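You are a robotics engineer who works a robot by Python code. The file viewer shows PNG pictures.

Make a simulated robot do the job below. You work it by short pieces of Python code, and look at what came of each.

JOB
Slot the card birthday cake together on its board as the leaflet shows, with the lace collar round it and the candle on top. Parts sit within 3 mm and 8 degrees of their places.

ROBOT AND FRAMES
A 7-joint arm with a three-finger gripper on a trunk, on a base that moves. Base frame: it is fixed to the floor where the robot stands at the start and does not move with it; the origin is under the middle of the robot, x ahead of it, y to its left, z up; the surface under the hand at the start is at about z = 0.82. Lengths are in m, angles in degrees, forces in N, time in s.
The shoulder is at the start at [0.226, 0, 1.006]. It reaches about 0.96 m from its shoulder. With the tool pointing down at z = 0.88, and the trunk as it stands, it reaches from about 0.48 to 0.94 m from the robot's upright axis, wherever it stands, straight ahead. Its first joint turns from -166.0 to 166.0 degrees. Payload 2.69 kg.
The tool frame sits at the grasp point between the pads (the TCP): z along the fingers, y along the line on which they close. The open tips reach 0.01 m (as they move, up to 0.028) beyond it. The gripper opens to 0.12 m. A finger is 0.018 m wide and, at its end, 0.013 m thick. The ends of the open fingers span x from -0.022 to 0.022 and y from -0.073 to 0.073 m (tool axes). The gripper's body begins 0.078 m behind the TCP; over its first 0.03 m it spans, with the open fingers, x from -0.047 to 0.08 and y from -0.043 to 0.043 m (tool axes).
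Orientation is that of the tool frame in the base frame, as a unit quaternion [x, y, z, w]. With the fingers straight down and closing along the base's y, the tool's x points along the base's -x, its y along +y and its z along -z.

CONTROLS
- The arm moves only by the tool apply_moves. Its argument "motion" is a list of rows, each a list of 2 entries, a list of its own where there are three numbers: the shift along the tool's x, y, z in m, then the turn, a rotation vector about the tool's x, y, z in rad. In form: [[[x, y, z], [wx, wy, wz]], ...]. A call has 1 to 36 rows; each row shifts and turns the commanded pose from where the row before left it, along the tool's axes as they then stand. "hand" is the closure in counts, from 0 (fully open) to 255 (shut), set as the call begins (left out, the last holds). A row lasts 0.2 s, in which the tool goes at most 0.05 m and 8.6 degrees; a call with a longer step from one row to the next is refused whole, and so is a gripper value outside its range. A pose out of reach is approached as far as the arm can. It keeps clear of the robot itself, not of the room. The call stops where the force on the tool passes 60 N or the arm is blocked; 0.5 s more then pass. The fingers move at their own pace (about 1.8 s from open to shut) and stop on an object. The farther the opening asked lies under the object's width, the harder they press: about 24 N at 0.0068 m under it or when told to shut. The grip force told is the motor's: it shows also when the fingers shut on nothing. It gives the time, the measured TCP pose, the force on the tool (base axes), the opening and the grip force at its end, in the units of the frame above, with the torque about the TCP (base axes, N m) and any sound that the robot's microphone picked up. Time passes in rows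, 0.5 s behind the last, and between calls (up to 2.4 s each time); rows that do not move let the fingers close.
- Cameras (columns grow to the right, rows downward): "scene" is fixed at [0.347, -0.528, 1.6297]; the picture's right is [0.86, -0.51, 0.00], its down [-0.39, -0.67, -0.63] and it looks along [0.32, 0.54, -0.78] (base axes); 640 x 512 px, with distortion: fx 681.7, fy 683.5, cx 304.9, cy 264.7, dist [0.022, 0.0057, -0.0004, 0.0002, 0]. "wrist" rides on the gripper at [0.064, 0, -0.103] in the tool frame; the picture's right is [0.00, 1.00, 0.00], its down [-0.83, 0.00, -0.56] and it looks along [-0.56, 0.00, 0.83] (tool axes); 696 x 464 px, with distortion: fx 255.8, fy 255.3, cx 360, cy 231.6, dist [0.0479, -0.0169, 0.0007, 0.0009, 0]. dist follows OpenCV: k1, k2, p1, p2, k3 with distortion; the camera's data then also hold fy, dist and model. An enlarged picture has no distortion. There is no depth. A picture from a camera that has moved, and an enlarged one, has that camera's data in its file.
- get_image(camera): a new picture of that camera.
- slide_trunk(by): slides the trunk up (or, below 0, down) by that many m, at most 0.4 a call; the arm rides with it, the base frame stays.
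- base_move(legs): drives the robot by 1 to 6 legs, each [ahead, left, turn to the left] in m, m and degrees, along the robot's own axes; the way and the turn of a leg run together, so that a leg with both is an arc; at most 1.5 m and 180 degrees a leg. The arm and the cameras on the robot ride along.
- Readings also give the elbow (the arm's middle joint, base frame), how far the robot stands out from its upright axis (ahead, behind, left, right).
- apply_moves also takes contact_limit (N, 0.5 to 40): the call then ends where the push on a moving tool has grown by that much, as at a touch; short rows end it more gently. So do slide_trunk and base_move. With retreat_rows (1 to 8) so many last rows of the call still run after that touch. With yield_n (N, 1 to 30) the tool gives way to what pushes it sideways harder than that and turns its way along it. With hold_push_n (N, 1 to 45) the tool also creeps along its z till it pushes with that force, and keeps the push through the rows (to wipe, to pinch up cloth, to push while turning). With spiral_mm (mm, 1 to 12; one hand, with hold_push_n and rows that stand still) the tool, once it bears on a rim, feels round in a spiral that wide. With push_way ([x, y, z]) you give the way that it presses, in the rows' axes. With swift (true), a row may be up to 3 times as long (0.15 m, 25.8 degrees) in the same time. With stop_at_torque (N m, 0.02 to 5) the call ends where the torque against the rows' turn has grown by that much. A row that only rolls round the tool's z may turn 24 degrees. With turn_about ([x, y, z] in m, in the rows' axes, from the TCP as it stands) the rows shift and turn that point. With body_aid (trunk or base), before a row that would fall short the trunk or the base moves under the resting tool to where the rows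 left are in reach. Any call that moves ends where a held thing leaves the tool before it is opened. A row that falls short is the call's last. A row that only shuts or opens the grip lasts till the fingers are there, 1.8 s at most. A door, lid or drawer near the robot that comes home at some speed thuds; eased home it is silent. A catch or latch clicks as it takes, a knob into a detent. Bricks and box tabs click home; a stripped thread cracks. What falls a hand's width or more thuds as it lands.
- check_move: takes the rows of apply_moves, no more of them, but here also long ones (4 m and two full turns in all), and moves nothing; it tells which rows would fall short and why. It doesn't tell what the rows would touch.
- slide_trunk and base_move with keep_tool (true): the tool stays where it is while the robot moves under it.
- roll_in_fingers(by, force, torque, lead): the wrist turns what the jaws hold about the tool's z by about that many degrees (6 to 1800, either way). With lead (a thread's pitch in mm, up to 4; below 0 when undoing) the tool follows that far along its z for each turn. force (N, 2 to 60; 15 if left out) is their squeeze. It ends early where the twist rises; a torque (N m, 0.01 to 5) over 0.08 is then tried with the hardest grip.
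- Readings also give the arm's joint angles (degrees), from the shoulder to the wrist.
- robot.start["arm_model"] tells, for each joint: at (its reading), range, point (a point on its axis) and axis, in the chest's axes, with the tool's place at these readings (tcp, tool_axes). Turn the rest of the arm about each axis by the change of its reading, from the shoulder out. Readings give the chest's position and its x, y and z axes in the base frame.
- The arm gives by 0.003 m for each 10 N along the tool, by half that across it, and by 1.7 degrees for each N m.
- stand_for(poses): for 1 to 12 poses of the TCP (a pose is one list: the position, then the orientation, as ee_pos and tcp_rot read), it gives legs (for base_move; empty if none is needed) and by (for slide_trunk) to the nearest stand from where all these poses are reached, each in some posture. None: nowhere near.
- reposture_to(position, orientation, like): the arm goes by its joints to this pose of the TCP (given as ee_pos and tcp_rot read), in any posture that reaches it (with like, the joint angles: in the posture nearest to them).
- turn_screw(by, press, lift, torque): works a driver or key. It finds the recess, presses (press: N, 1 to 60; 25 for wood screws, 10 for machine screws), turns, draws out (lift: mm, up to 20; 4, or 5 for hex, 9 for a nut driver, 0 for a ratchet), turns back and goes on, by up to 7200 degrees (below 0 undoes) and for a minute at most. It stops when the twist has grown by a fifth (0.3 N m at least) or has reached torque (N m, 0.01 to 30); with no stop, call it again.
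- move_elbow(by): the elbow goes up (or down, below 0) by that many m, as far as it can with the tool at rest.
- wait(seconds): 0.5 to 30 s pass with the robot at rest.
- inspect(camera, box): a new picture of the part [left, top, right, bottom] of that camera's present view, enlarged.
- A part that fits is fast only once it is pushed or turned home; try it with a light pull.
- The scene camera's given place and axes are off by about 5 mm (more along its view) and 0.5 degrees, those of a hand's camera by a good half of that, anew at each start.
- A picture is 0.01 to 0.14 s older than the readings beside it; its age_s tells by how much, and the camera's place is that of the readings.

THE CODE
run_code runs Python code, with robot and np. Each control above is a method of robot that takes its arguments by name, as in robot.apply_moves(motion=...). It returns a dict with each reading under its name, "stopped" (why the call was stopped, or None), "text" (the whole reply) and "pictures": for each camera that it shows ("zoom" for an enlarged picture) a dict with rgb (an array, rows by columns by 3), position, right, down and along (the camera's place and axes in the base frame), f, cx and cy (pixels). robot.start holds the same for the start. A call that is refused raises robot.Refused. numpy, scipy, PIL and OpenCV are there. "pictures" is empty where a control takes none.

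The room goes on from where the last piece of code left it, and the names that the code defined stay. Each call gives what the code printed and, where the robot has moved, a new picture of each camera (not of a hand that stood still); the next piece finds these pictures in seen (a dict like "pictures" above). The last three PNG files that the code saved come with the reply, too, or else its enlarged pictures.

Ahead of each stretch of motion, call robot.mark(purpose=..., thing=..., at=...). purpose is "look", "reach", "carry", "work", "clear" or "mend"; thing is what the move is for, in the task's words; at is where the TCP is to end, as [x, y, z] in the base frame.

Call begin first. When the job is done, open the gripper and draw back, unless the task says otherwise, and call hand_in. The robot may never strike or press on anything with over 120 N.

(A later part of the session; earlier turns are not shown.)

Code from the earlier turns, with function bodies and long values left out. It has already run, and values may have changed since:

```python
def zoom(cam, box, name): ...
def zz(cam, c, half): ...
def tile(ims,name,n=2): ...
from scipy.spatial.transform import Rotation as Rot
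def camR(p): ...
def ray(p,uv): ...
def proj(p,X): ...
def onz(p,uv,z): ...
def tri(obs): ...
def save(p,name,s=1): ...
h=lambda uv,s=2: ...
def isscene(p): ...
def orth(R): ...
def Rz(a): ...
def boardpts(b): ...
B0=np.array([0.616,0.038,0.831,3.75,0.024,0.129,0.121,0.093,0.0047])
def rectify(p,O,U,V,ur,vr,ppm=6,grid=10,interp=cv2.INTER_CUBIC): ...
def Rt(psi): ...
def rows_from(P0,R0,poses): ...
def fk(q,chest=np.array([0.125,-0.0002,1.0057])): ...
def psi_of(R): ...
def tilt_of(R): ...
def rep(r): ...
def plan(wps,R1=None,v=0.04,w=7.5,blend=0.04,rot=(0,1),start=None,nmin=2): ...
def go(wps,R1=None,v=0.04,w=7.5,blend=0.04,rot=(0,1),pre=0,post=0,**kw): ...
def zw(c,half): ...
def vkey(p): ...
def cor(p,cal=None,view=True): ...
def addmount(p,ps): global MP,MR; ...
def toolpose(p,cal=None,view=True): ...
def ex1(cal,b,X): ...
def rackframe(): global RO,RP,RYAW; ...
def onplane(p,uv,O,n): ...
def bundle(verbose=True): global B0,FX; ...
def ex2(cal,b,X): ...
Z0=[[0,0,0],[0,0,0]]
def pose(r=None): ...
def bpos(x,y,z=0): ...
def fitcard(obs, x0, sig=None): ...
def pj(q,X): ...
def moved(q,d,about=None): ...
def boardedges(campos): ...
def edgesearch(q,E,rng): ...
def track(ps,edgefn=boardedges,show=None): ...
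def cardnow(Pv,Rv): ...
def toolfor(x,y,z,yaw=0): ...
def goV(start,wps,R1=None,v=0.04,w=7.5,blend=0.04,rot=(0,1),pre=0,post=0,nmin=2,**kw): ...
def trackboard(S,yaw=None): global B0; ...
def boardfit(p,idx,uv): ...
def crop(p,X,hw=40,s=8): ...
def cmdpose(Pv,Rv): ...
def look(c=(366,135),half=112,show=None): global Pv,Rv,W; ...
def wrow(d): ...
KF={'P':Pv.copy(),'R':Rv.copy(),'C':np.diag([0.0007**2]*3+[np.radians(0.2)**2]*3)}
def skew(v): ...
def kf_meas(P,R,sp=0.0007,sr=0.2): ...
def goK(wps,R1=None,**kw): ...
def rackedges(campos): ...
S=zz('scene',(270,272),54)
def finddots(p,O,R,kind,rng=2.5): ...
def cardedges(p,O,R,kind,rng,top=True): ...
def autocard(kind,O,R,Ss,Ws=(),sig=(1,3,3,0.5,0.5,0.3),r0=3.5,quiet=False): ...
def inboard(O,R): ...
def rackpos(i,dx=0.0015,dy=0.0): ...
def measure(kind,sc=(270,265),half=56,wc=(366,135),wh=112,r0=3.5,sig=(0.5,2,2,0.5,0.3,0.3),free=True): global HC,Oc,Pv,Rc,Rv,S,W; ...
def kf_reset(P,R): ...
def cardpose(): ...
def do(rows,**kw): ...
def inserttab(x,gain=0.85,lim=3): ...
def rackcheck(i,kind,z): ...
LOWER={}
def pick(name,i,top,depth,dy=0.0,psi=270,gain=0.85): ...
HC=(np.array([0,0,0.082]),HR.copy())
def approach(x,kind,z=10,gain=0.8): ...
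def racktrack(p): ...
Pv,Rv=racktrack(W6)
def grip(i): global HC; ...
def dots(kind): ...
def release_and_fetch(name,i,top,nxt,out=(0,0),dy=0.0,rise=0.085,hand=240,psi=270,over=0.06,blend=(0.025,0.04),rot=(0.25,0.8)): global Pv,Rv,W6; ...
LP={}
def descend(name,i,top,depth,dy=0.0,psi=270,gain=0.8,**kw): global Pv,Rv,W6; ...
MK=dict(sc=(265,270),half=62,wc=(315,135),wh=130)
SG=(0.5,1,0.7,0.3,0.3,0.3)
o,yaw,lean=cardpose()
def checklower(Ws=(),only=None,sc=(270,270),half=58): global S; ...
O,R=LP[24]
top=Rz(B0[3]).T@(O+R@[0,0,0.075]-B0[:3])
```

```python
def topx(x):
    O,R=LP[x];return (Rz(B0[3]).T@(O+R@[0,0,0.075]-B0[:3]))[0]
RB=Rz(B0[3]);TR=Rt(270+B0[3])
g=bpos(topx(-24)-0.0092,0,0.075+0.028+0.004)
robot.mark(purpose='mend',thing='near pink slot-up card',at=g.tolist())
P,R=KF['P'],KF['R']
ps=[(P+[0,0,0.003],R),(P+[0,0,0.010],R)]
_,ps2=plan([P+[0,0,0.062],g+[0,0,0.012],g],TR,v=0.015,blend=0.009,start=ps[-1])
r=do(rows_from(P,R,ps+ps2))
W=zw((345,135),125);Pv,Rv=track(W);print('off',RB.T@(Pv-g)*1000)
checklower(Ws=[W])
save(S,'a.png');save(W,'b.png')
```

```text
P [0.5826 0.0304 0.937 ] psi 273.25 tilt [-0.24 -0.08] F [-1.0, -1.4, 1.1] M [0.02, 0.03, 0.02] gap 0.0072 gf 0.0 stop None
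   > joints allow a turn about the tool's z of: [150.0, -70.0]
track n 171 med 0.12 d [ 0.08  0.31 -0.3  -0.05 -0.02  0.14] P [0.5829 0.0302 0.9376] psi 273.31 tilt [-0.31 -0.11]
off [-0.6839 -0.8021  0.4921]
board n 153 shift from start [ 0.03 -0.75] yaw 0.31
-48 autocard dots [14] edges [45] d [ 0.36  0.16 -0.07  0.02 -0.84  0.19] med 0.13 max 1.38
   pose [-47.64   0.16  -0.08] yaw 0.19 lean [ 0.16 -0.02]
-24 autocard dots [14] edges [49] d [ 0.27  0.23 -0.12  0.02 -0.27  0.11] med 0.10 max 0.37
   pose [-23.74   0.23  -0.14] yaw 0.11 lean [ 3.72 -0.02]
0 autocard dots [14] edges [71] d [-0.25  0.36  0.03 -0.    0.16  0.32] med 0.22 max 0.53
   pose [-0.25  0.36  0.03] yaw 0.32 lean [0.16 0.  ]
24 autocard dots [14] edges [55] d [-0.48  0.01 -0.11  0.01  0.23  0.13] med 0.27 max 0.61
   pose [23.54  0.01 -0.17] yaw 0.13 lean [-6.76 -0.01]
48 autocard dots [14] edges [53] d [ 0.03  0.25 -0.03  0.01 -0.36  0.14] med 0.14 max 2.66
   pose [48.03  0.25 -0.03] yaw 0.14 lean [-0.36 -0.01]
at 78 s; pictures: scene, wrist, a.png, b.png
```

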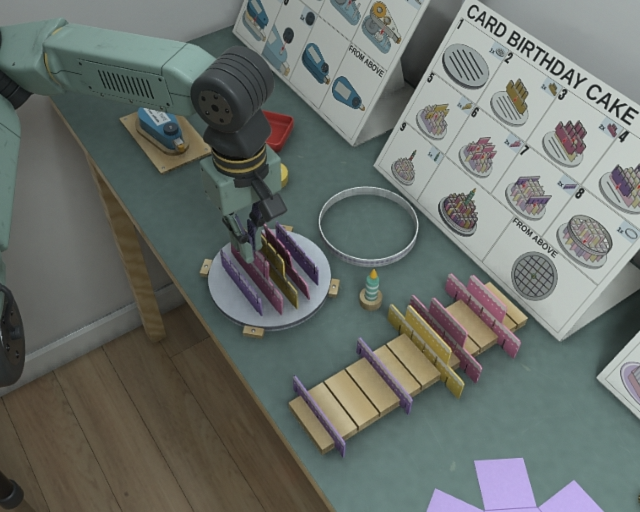

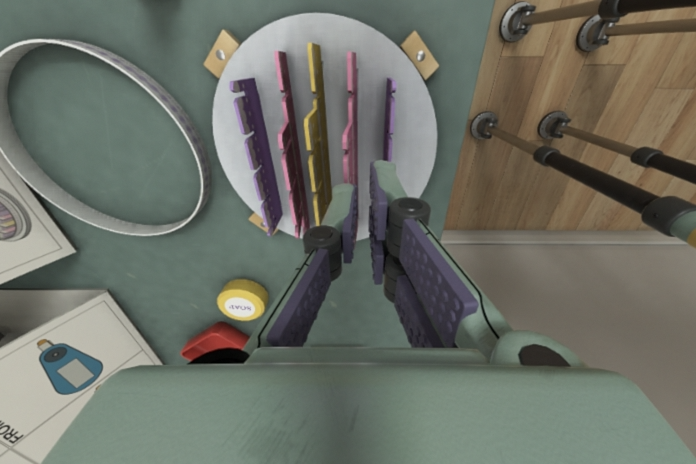

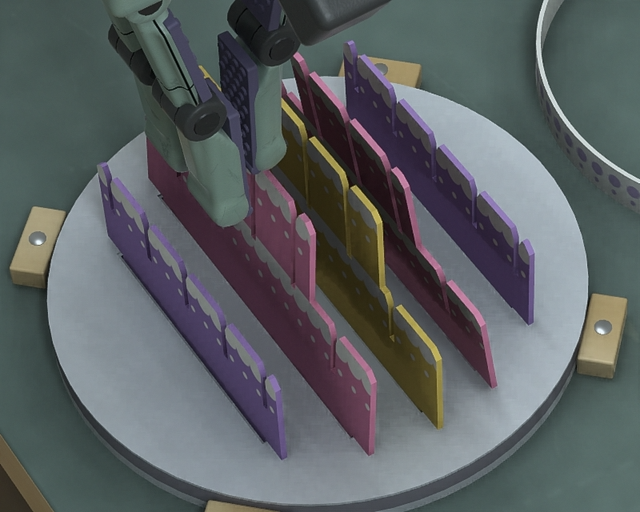

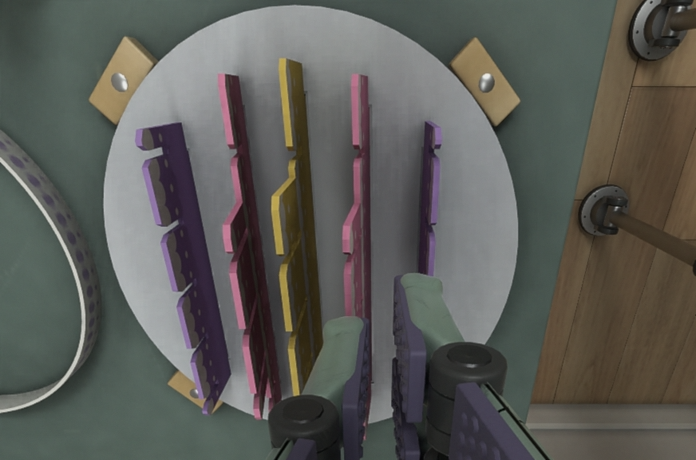

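```python
def seeall(c=(345,135),only=None):
    global W,Pv,Rv
    trackboard(zz('scene',(270,270),58))
    W=zw(c,125);Pv,Rv=track(W);print('tcp in board',(Rz(B0[3]).T@(Pv-B0[:3])*1000).round(2))
    checklower(Ws=[W],only=only)
r=do([wrow([0.5,0,-2.5]),wrow([0,0,-2]),wrow([0,0,-2]),wrow([0,0,-2])],contact_limit=2)
seeall(only=(-24,))
if r['stopped']:
    d=-23.8-topx(-24)*1000;print('draw',d)
    r=do([Z0]+[wrow([d/4,0,0])]*4+[Z0],hold_push_n=2)
    seeall(only=(-24,0))
save(S,'a.png');save(W,'b.png')
```

```text
P [0.5822 0.0298 0.9342] psi 273.20 tilt [-0.21 -0.05] F [0.0, 0.2, 1.2] M [0.02, -0.03, -0.01] gap 0.0068 gf 0.1 stop stopped in row 3: the force on the tool changed by as much as was asked; the commanded pose now lies on the row's line, as far along as the tool got
   > joints allow a turn about the tool's z of: [150.0, -70.0]
   > stopped in row 3: the force on the tool changed by as much as was asked; the commanded pose now lies on the row's line, as far along as the tool got
   actual-cmd [-1.84 -1.28  0.  ] [-0.05  0.21 -0.22]
board n 154 shift from start [ 0.02 -0.75] yaw 0.31
track n 167 med 0.11 d [ 0.9  -0.55 -0.8   0.   -0.04  0.06] P [0.5827 0.0301 0.9338] psi 273.32 tilt [-0.24 -0.1 ]
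tcp in board [-29.1   -0.93 103.73]
board n 154 shift from start [ 0.02 -0.75] yaw 0.31
-24 autocard dots [13] edges [47] d [ 0.27  0.22 -0.12  0.02 -0.26  0.13] med 0.10 max 0.36
   pose [-23.74   0.22  -0.14] yaw 0.13 lean [ 3.74 -0.02]
draw -4.945621502384945
P [0.5783 0.0301 0.9329] psi 273.23 tilt [-0.14 -0.05] F [0.4, 0.8, 3.0] M [0.05, -0.06, 0.01] gap 0.0068 gf 0.1 stop None
   > joints allow a turn about the tool's z of: [150.0, -70.0]
board n 152 shift from start [ 0.02 -0.77] yaw 0.31
track n 168 med 0.11 d [-0.12  0.51 -0.39 -0.01 -0.    0.06] P [0.5786 0.0297 0.9338] psi 273.32 tilt [-0.13 -0.02]
tcp in board [-33.16  -1.06 103.73]
board n 152 shift from start [ 0.02 -0.77] yaw 0.31
-24 autocard dots [13] edges [47] d [ 0.07  0.15 -0.14  0.02 -0.18  0.04] med 0.10 max 0.39
   pose [-23.94   0.15  -0.15] yaw 0.04 lean [ 0.82 -0.02]
0 autocard dots [17] edges [71] d [-0.17  0.36  0.05 -0.    0.08  0.26] med 0.22 max 0.56
   pose [-0.17  0.36  0.05] yaw 0.26 lean [0.08 0.  ]
at 81 s; pictures: scene, wrist, a.png, b.png
```

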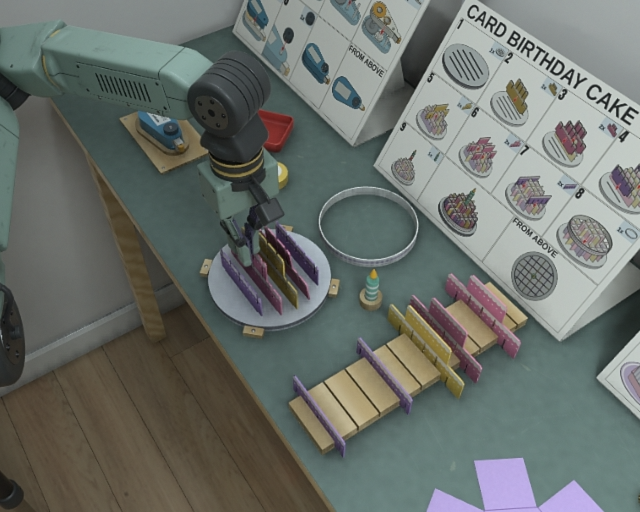

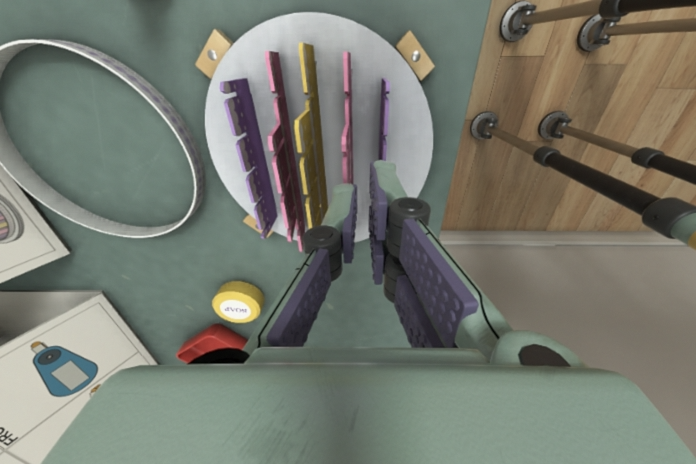

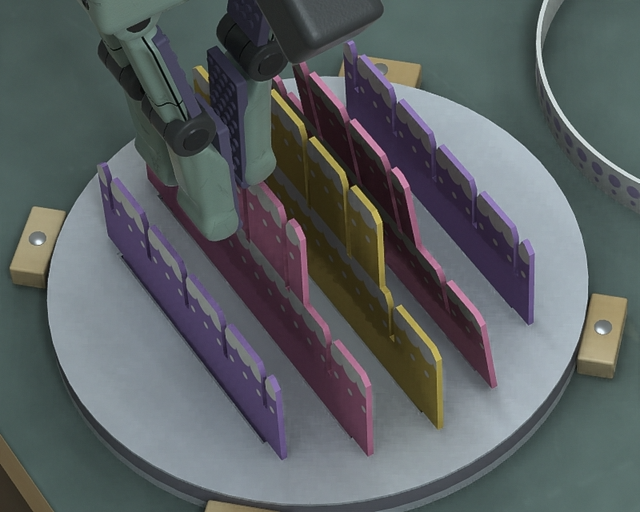

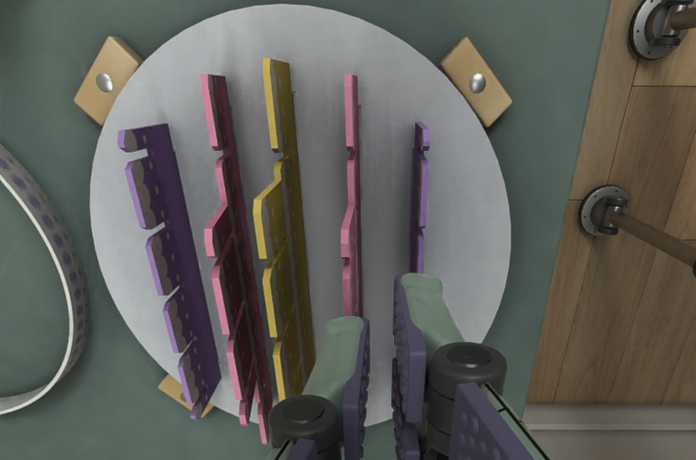

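```python
kf_reset(Pv-[0,0,0.0014],Rv)
g=bpos(topx(24)+0.0095,0,0.075+0.0287+0.004)
robot.mark(purpose='mend',thing='far pink slot-up card',at=g.tolist())
P,R=KF['P'],KF['R'];P1=P+RB@[-0.001,0,0]
ps=[(P1,R),(P1,R),(P1+[0,0,0.002],R),(P1+[0,0,0.006],R)]
_,ps2=plan([P1+[0,0,0.017],g+[0,0,0.011],g],TR,v=0.015,blend=0.009,start=ps[-1])
r=do(rows_from(P,R,ps+ps2))
seeall((390,135),only=(-24,0,24))
e=RB.T@(g-Pv)*1000
r=do([wrow([0.8*e[0],0,-2.5]),wrow([0,0,-2]),wrow([0,0,-2]),wrow([0,0,-2]),wrow([0,0,-1])],contact_limit=2)
seeall((390,135),only=(24,))
if r['stopped']:
    d=24.3-topx(24)*1000;print('draw',d)
    r=do([Z0]+[wrow([d/6,0,0])]*6+[Z0],hold_push_n=2)
    seeall((390,135),only=(24,))
save(S,'a.png');save(W,'b.png')
```

```text
P [0.6361 0.0331 0.9379] psi 273.19 tilt [-0.3  -0.07] F [-0.1, 0.1, -0.3] M [0.02, 0.03, -0.03] gap 0.0071 gf 0.1 stop None
   > joints allow a turn about the tool's z of: [140.0, -110.0]
   actual-cmd [ 0.35 -1.08  0.15] [-0.07  0.3  -0.23]
board n 151 shift from start [ 0.03 -0.77] yaw 0.31
track n 179 med 0.12 d [-0.29  0.27  0.62  0.1   0.02  0.05] P [0.6364 0.0334 0.9378] psi 273.28 tilt [-0.25 -0.01]
tcp in board [ 24.75  -0.8  107.75]
board n 151 shift from start [ 0.03 -0.78] yaw 0.31
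-24 autocard dots [24] edges [55] d [-0.11  0.13 -0.08  0.03 -0.07  0.04] med 0.21 max 0.54
   pose [-24.11   0.13  -0.08] yaw 0.04 lean [-0.07 -0.03]
0 autocard dots [28] edges [71] d [-0.13  0.4   0.1   0.05  0.03  0.22] med 0.19 max 0.56
   pose [-0.13  0.4   0.1 ] yaw 0.22 lean [ 0.03 -0.05]
24 autocard dots [14] edges [32] d [-0.32 -0.02 -0.06  0.01  0.02 -0.04] med 0.15 max 0.55
   pose [23.69 -0.02 -0.1 ] yaw -0.04 lean [-6.97 -0.01]
P [0.6346 0.0338 0.9331] psi 273.19 tilt [-0.32 -0.02] F [0.0, 0.7, 1.8] M [0.01, 0.0, 0.01] gap 0.0069 gf 0.1 stop stopped in row 4: the force on the tool changed by as much as was asked; the commanded pose now lies on the row's line, as far along as the tool got
   > joints allow a turn about the tool's z of: [140.0, -110.0]
   > stopped in row 4: the force on the tool changed by as much as was asked; the commanded pose now lies on the row's line, as far along as the tool got
board n 150 shift from start [ 0.03 -0.78] yaw 0.31
track n 173 med 0.11 d [ 0.46  1.12 -0.93  0.12 -0.02  0.07] P [0.6351 0.0339 0.933 ] psi 273.28 tilt [-0.24 -0.03]
tcp in board [ 23.48  -0.16 102.95]
board n 150 shift from start [ 0.03 -0.78] yaw 0.31
24 autocard dots [8] edges [31] d [-0.32 -0.02 -0.09  0.01  0.07 -0.04] med 0.18 max 0.43
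   pose [23.69 -0.02 -0.13] yaw -0.04 lean [-6.91 -0.01]
draw 9.651771256327862
P [0.6445 0.0348 0.9334] psi 273.19 tilt [-0.32  0.01] F [0.1, 1.1, 2.1] M [-0.04, 0.02, 0.01] gap 0.0069 gf 0.1 stop None
   > joints allow a turn about the tool's z of: [140.0, -120.0]
board n 150 shift from start [ 0.03 -0.81] yaw 0.31
track n 168 med 0.10 d [-1.33  0.43  0.33  0.15  0.03  0.16] P [0.6442 0.0341 0.9335] psi 273.31 tilt [-0.26 -0.  ]
tcp in board [ 32.61  -0.56 103.41]
board n 150 shift from start [ 0.03 -0.81] yaw 0.31
24 autocard dots [15] edges [31] d [ 0.24 -0.07 -0.14  0.02 -0.39 -0.17] med 0.15 max 0.41
   pose [24.24 -0.07 -0.14] yaw -0.17 lean [-0.39 -0.02]
at 87 s; pictures: scene, wrist, a.png, b.png
```

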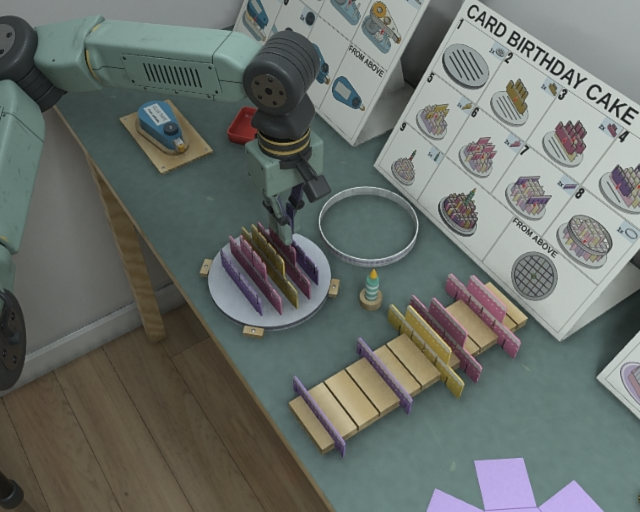

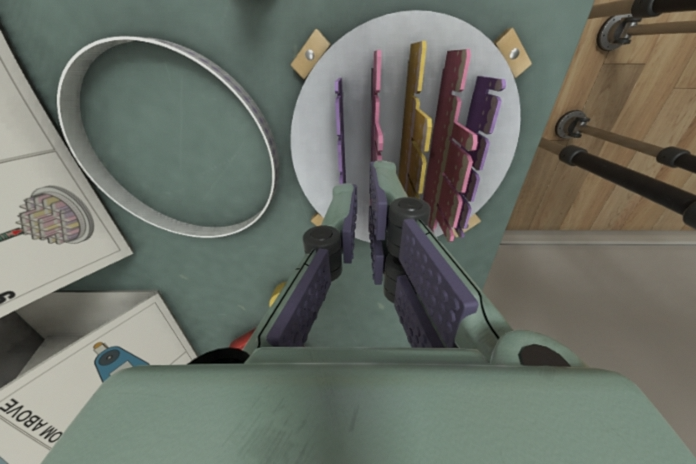

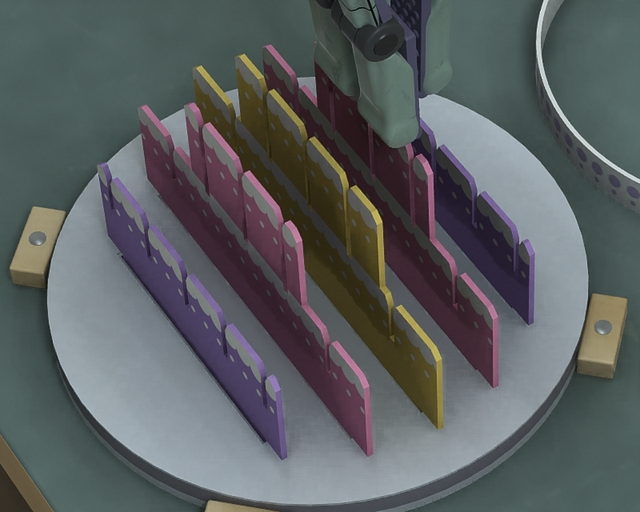

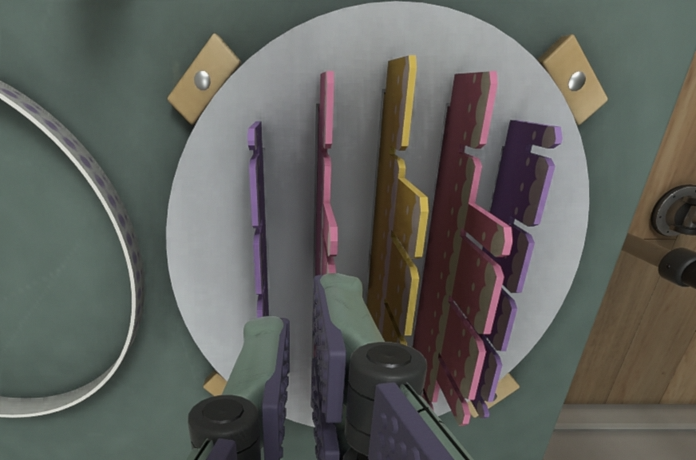

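```python
kf_reset(Pv-[0,0,0.001],Rv)
g=rackpos(5)+[0,0,0.062+0.027+0.008]
robot.mark(purpose='reach',thing='yellow slot-down card',at=g.tolist())
P,R=KF['P'],KF['R'];P1=P+RB@[0.0002,0,0]
r=do(rows_from(P,R,[(P1+[0,0,0.002],R),(P1+[0,0,0.008],R)]))
r=goK([P1+[0,0,0.03],g+[0,0,0.035],g],Rt(270+RYAW),blend=[0.02,0.03],hand=224)
W6=zw((365,150),135);Pv,Rv=racktrack(W6)
checklower()
e=descend('yellow slot-down card',5,0.062,0.010)
save(S,'a.png');save(W6,'b.png')
```

```text
P [0.645  0.0342 0.9411] psi 273.21 tilt [-0.2   0.04] F [-0.3, -0.5, 0.6] M [-0.01, -0.01, -0.05] gap 0.0069 gf 0.2 stop None
   > joints allow a turn about the tool's z of: [140.0, -120.0]
   actual-cmd [0.53 0.09 0.61] [ 0.04 -0.07 -0.1 ]
P [ 0.7228 -0.1901  0.9282] psi 273.24 tilt [-0.24  0.02] F [-0.2, 1.4, -0.4] M [0.0, -0.03, 0.03] gap 0.0147 gf 0.0 stop None
   > joints allow a turn about the tool's z of: [150.0, -200.0]
racktrack n 192 med 0.11 d [ 0.05 -0.77  1.39  0.02 -0.06  0.06] P [ 0.7217 -0.1912  0.9296] psi 273.29 tilt [-0.17 -0.1 ]
board n 155 shift from start [ 0.03 -0.81] yaw 0.31
-48 autocard dots [14] edges [] d [0.03 0.05 0.02 0.03 0.89 0.16] med 0.13 max 0.29
   pose [-47.97   0.05   0.02] yaw 0.16 lean [ 0.89 -0.03]
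-24 autocard dots [24] edges [] d [-0.17  0.04  0.02  0.03 -0.02  0.04] med 0.10 max 0.42
   pose [-24.17   0.04   0.02] yaw 0.04 lean [-0.02 -0.03]
0 autocard dots [28] edges [] d [-0.09  0.47  0.04  0.04 -0.01  0.17] med 0.10 max 0.60
   pose [-0.09  0.47  0.04] yaw 0.17 lean [-0.01 -0.04]
24 autocard dots [15] edges [] d [ 0.07 -0.21  0.    0.    0.05 -0.07] med 0.09 max 0.33
   pose [24.07 -0.21  0.  ] yaw -0.07 lean [ 0.05 -0.  ]
48 autocard dots [7] edges [] d [-0.02  0.12  0.01  0.   -0.32  0.03] med 0.06 max 0.30
   pose [47.98  0.12  0.01] yaw 0.03 lean [-0.32 -0.  ]
P [ 0.7251 -0.1889  0.9152] psi 273.19 tilt [0.06 0.45] F [-0.5, 0.0, 0.0] M [-0.03, -0.02, 0.03] gap 0.0152 gf 0.0 stop None
   > joints allow a turn about the tool's z of: [150.0, -200.0]
   actual-cmd [1.59 2.04 1.02] [ 0.45 -0.06  0.05]
racktrack n 185 med 0.10 d [-0.82 -0.6  -0.94 -0.03 -0.12  0.  ] P [ 0.7245 -0.1902  0.9157] psi 273.29 tilt [0.08 0.34]
off [1.   0.71 1.51]
at 91 s; pictures: scene, wrist, a.png, b.png
```

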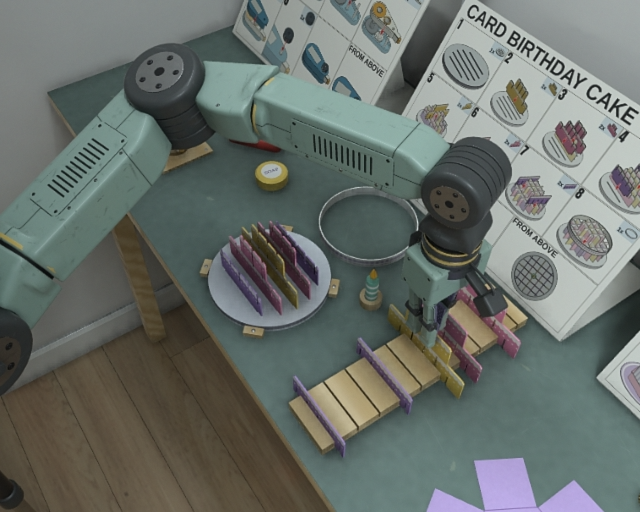

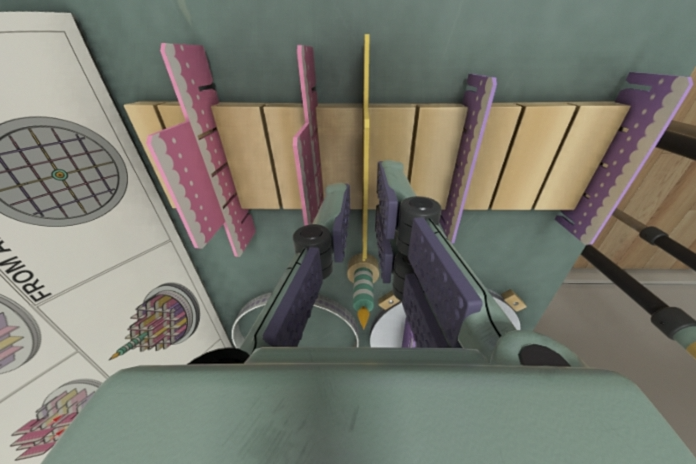

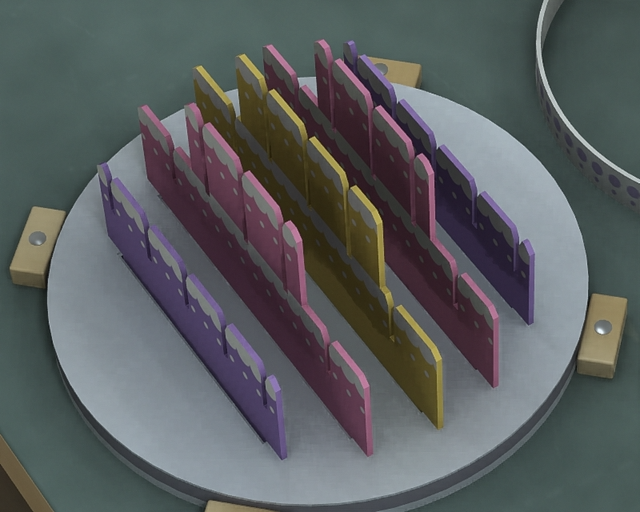

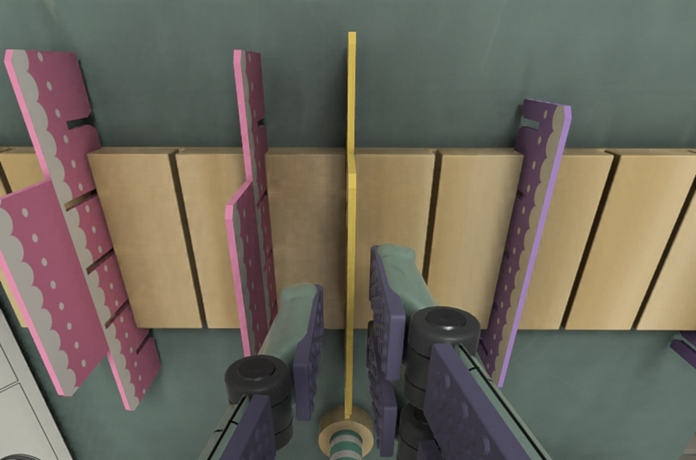

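```python
ok=grip(5)
T,TR=toolfor(-0.5,0,82,-90)
MK=dict(sc=(266,250),half=80,wc=(362,150),wh=125)
if ok:
    robot.mark(purpose='carry',thing='yellow slot-down card',at=T.tolist())
    P=KF['P']
    rows,ps=plan([P+[0,0,0.108],[T[0],T[1],P[2]+0.112],T],TR,v=0.03,blend=[0.025,0.02],rot=(0.28,0.88),start=(KF['P'],KF['R']))
    c=robot.check_move(motion=rows);print(len(rows),c['text'])
    if 'every row' in c['text']:
        r=do(rows)
        measure('y',**MK,sig=SG);save(W,'a.png',2);save(S,'b.png',2)
```

```text
in hand [ 1.198  -0.2    93.4995]
P [ 0.7249 -0.1889  0.9152] psi 273.18 tilt [0.02 0.42] F [-0.5, 0.4, -0.4] M [-0.04, 0.05, 0.01] gap 0.0016 gf 20.2 stop None
   > mean force: [-0.17, 0.01, -0.16]
   > joints allow a turn about the tool's z of: [150.0, -200.0]
23 every row is in reach
P [0.6135 0.0323 1.0075] psi 183.72 tilt [0.41 0.03] F [0.0, -0.3, 0.1] M [0.03, 0.05, 0.01] gap 0.0016 gf 20.9 stop None
   > joints allow a turn about the tool's z of: [50.0, -60.0]
   actual-cmd [ 1.72 -0.61  1.92] [ 0.01 -0.07  0.19]
board n 142 shift from start [ 0.01 -0.79] yaw 0.31
track n 178 med 0.11 d [-1.19 -1.05 -0.35 -0.02 -0.04 -0.01] P [0.6123 0.0322 1.008 ] psi 183.75 tilt [0.43 0.06]
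   actual-cmd [-0.08 -0.47  1.61] [-0.04 -0.14  0.22]
autocard dots [25] edges [68] d [-0.37 -1.04  0.7  -0.12  0.26 -0.25] med 0.10 max 2.55
   in hand [ 2.24  0.17 92.8 ] [-0.26  0.45  0.37]
   pose [-0.94 -0.32 85.11] yaw -90.04 lean [ 0.02 -0.29]
at 97 s; pictures: scene, wrist, a.png, b.png
```

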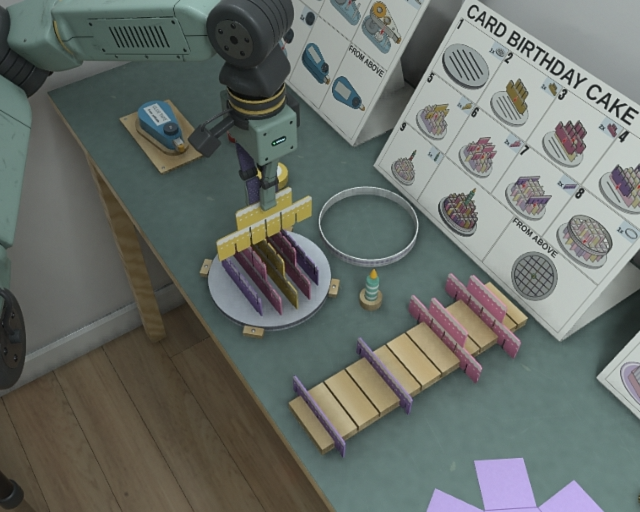

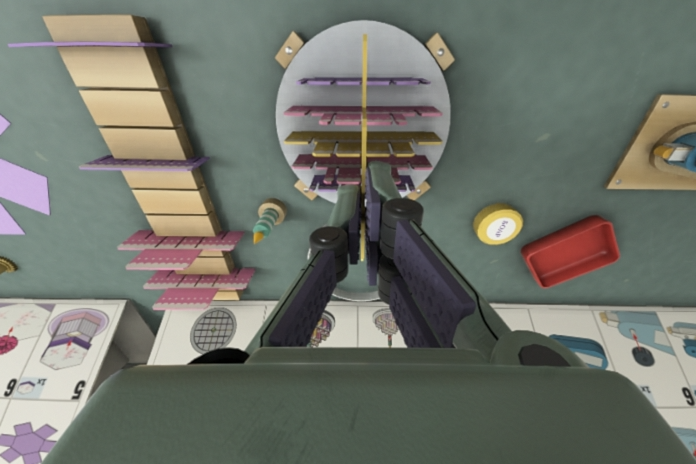

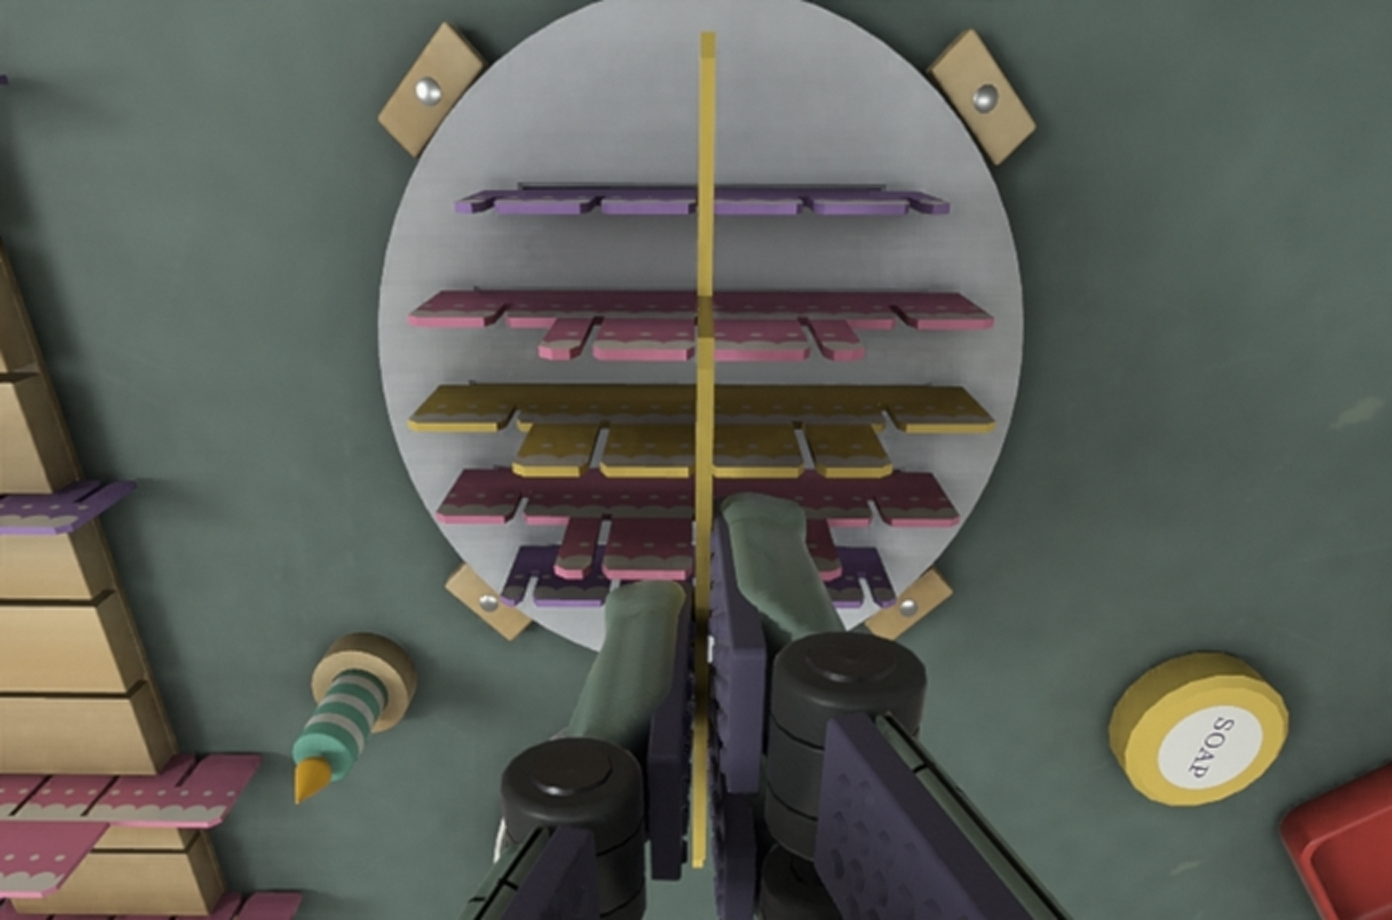

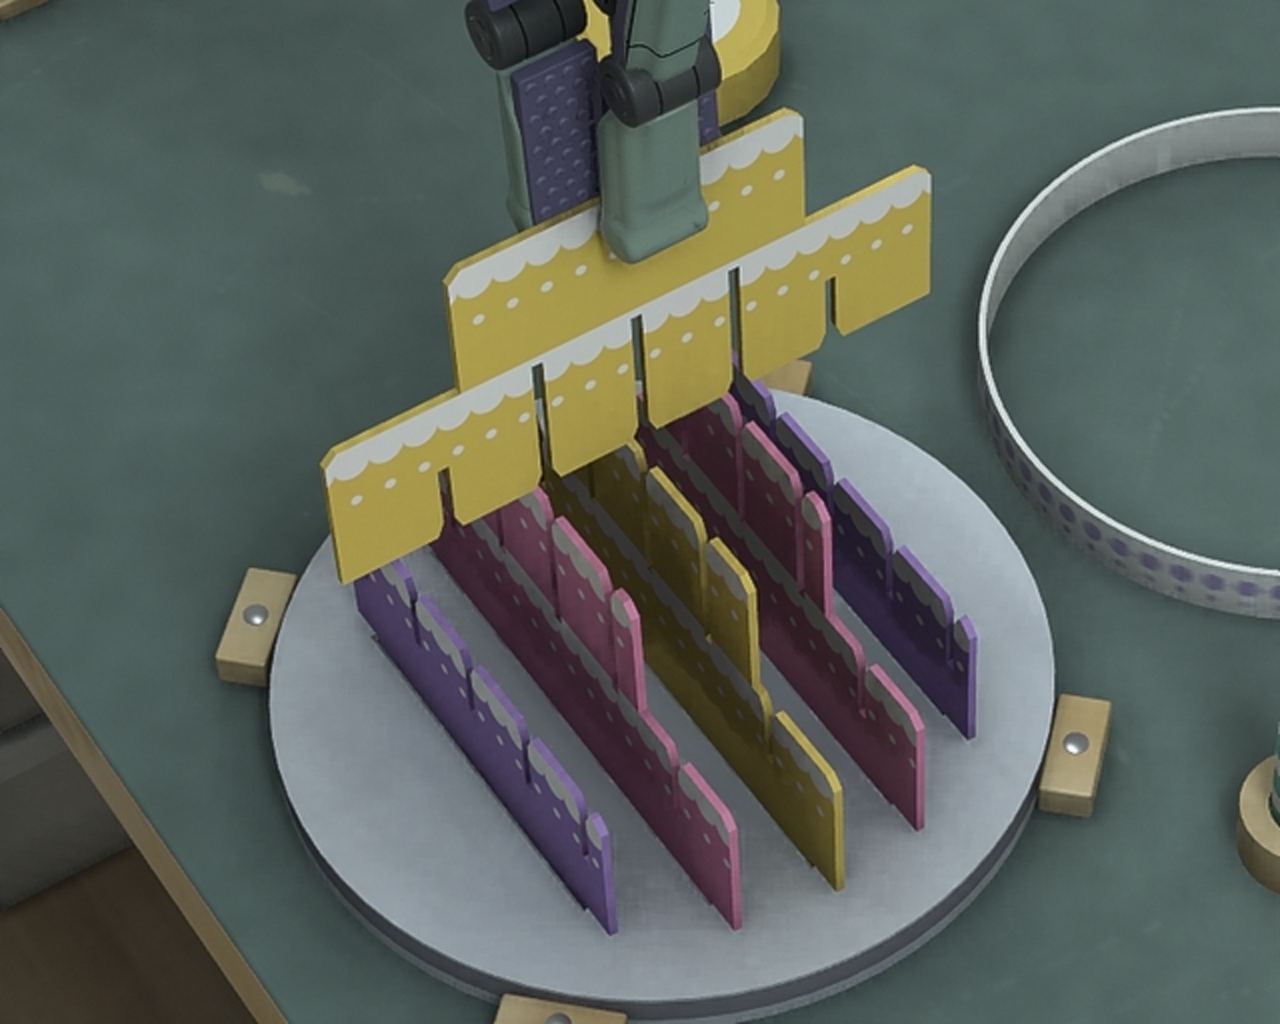

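```python
def lower(x,y,z,yaw=-90,gain=0.75,lim=3,step=0.005):
    o,_,_=cardpose()
    T0,TR=toolfor(x+(1-gain)*(o[0]-x),y+(1-gain)*(o[1]-y),o[2]-1.0,yaw)
    TR=Rv@Rot.from_rotvec(Rot.from_matrix(Rv.T@TR).as_rotvec()*0.7).as_matrix()
    T0=bpos((x+(1-gain)*(o[0]-x))/1000,(y+(1-gain)*(o[1]-y))/1000,(o[2]-1.0)/1000)-TR@HC[0]
    dz=(o[2]-1.0-z)/1000;n=max(1,int(np.ceil(dz/step)))
    ps=[(T0,TR)]+[(T0-[0,0,dz*k/n],TR) for k in range(1,n+1)]
    return do(rows_from(Pv,Rv,ps),contact_limit=lim)
robot.mark(purpose='work',thing='yellow slot-down card',at=toolfor(0,0,14,-90)[0].tolist())
r=lower(0,0.1,73);measure('y',**MK,sig=SG)
o,yaw,lean=cardpose()
if not r['stopped'] and abs(o[1])<1.2:
    r=lower(0,0.1,42);measure('y',**MK,sig=SG)
save(W,'a.png',1);save(S,'b.png',2)
checklower()
```

```text
P [0.6142 0.0322 0.996 ] psi 183.66 tilt [0.44 0.13] F [-0.4, 1.0, -0.4] M [-0.02, 0.01, 0.03] gap 0.0016 gf 20.9 stop None
   > joints allow a turn about the tool's z of: [50.0, -70.0]
   actual-cmd [ 1.33 -0.93  1.17] [ 0.19 -0.11  0.06]
board n 153 shift from start [ 0.01 -0.81] yaw 0.31
track n 171 med 0.12 d [-0.69 -0.43 -0.37  0.02 -0.03  0.09] P [0.614  0.0326 0.9965] psi 183.73 tilt [0.4  0.11]
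   actual-cmd [ 0.95 -0.37  1.41] [ 0.12 -0.06  0.14]
autocard dots [25] edges [69] d [ 0.02  0.03  0.01  0.06 -0.01  0.01] med 0.10 max 2.57
   in hand [ 2.21  0.16 92.79] [-0.24  0.39  0.36]
   pose [ 0.84  0.05 73.67] yaw -90.04 lean [-0.01 -0.32]
P [0.6142 0.0331 0.9636] psi 183.69 tilt [ 0.2 -0.4] F [-0.3, 0.4, -0.5] M [0.0, 0.0, -0.01] gap 0.0016 gf 20.7 stop None
   > joints allow a turn about the tool's z of: [50.0, -80.0]
   actual-cmd [ 1.62 -0.07 -0.21] [-0.19  0.14  0.05]
board n 142 shift from start [ 0.   -0.79] yaw 0.31
track n 164 med 0.13 d [-0.72  0.26  0.23  0.01 -0.06  0.  ] P [0.6135 0.0331 0.9644] psi 183.79 tilt [ 0.18 -0.4 ]
   actual-cmd [ 0.7  -0.03  0.64] [-0.17  0.15  0.15]
autocard dots [22] edges [69] d [ 0.07 -0.03 -0.12  0.   -0.03 -0.01] med 0.13 max 2.64
   in hand [ 2.24  0.09 92.91] [-0.21  0.39  0.37]
   pose [-0.05 -0.25 41.45] yaw -90.00 lean [0.24 0.2 ]
board n 143 shift from start [ 0.02 -0.83] yaw 0.31
-48 autocard dots [9] edges [] d [0.03 0.03 0.01 0.01 0.9  0.15] med 0.10 max 0.45
   pose [-47.97   0.03   0.01] yaw 0.15 lean [ 0.9  -0.01]
-24 autocard dots [15] edges [] d [-0.2   0.5   0.02  0.02  0.01  0.02] med 0.08 max 0.33
   pose [-24.2    0.5    0.02] yaw 0.02 lean [ 0.01 -0.02]
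0 autocard dots [15] edges [] d [-0.09  0.55  0.03  0.   -0.01  0.13] med 0.14 max 0.39
   pose [-0.09  0.55  0.03] yaw 0.13 lean [-0.01 -0.  ]
24 autocard dots [11] edges [] d [ 0.07 -0.22 -0.01  0.    0.06 -0.06] med 0.07 max 0.25
   pose [24.07 -0.22 -0.01] yaw -0.06 lean [ 0.06 -0.  ]
48 autocard dots [7] edges [] d [-0.02  0.13  0.01 -0.   -0.28  0.03] med 0.07 max 0.30
   pose [47.98  0.13  0.01] yaw 0.03 lean [-0.28 -0.  ]
at 100 s; pictures: scene, wrist, a.png, b.png
```

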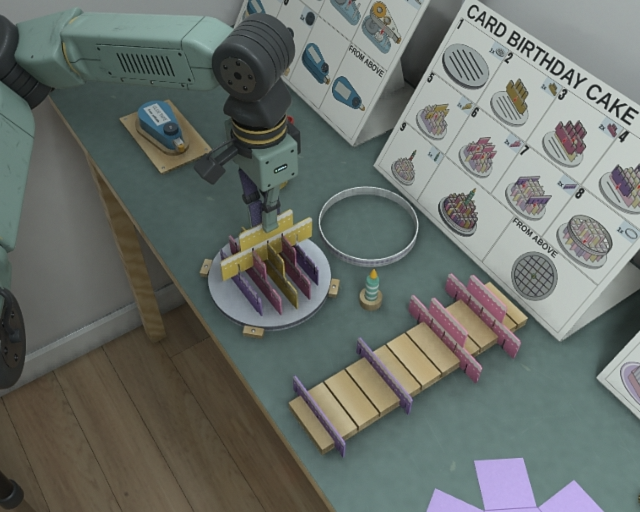

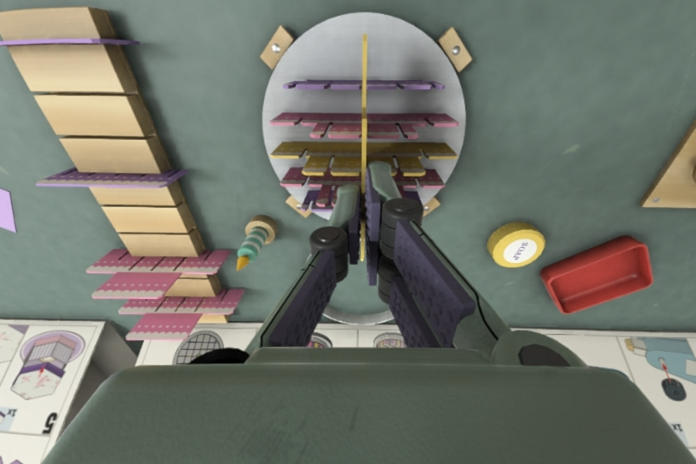

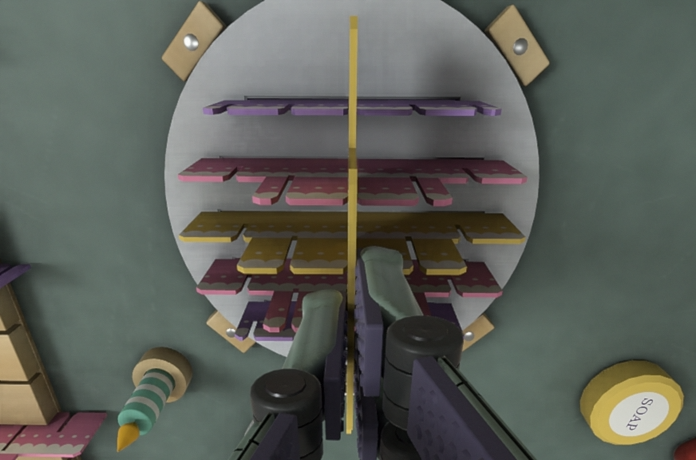

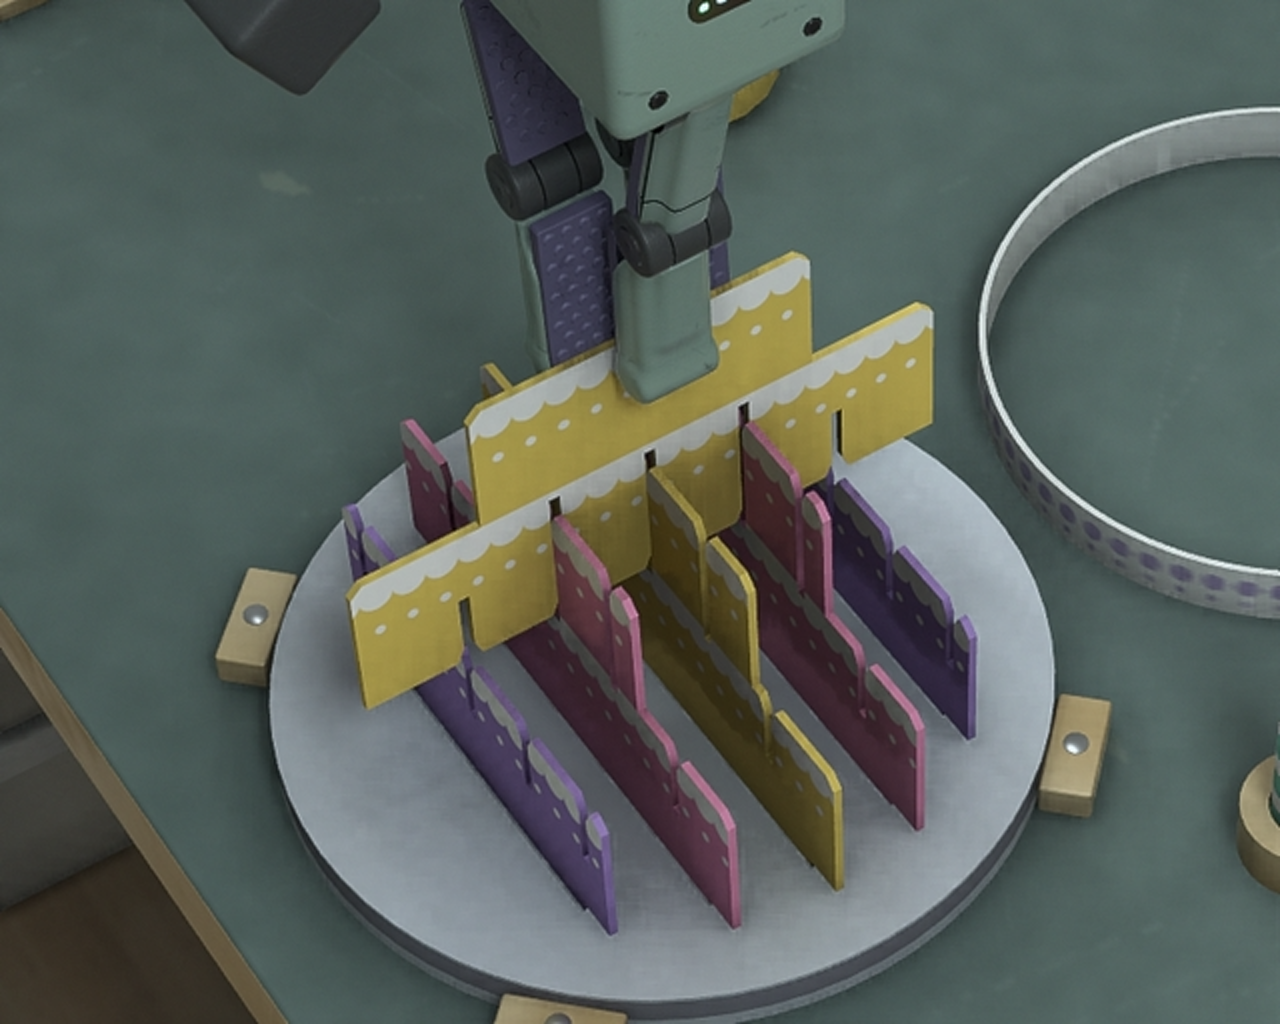

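```python
r=lower(0,0.15,104.8-HC[0][2]*1000);measure('y',**MK,sig=SG)
save(S,'b.png',2)
```

```text
P [0.6133 0.0336 0.9328] psi 183.67 tilt [0.45 0.1 ] F [-0.1, -0.9, -0.2] M [0.02, -0.01, -0.01] gap 0.0016 gf 20.7 stop None
   > joints allow a turn about the tool's z of: [50.0, -80.0]
   actual-cmd [ 0.49  0.37 -1.57] [0.2  0.01 0.02]
board n 144 shift from start [-0.   -0.79] yaw 0.31
track n 139 med 0.15 d [ 1.3  -0.38  0.77 -0.01 -0.07  0.02] P [0.6131 0.0335 0.9336] psi 183.74 tilt [ 0.4 -0. ]
   actual-cmd [ 0.28  0.17 -0.53] [0.08 0.07 0.09]
autocard dots [12] edges [69] d [ 0.01  0.15  0.05 -0.   -0.04  0.06] med 0.18 max 1.91
   in hand [ 2.09  0.08 92.86] [-0.17  0.39  0.31]
   pose [ 0.13  0.73 10.69] yaw -89.99 lean [-0.01 -0.15]
at 102 s; pictures: scene, wrist, b.png
```

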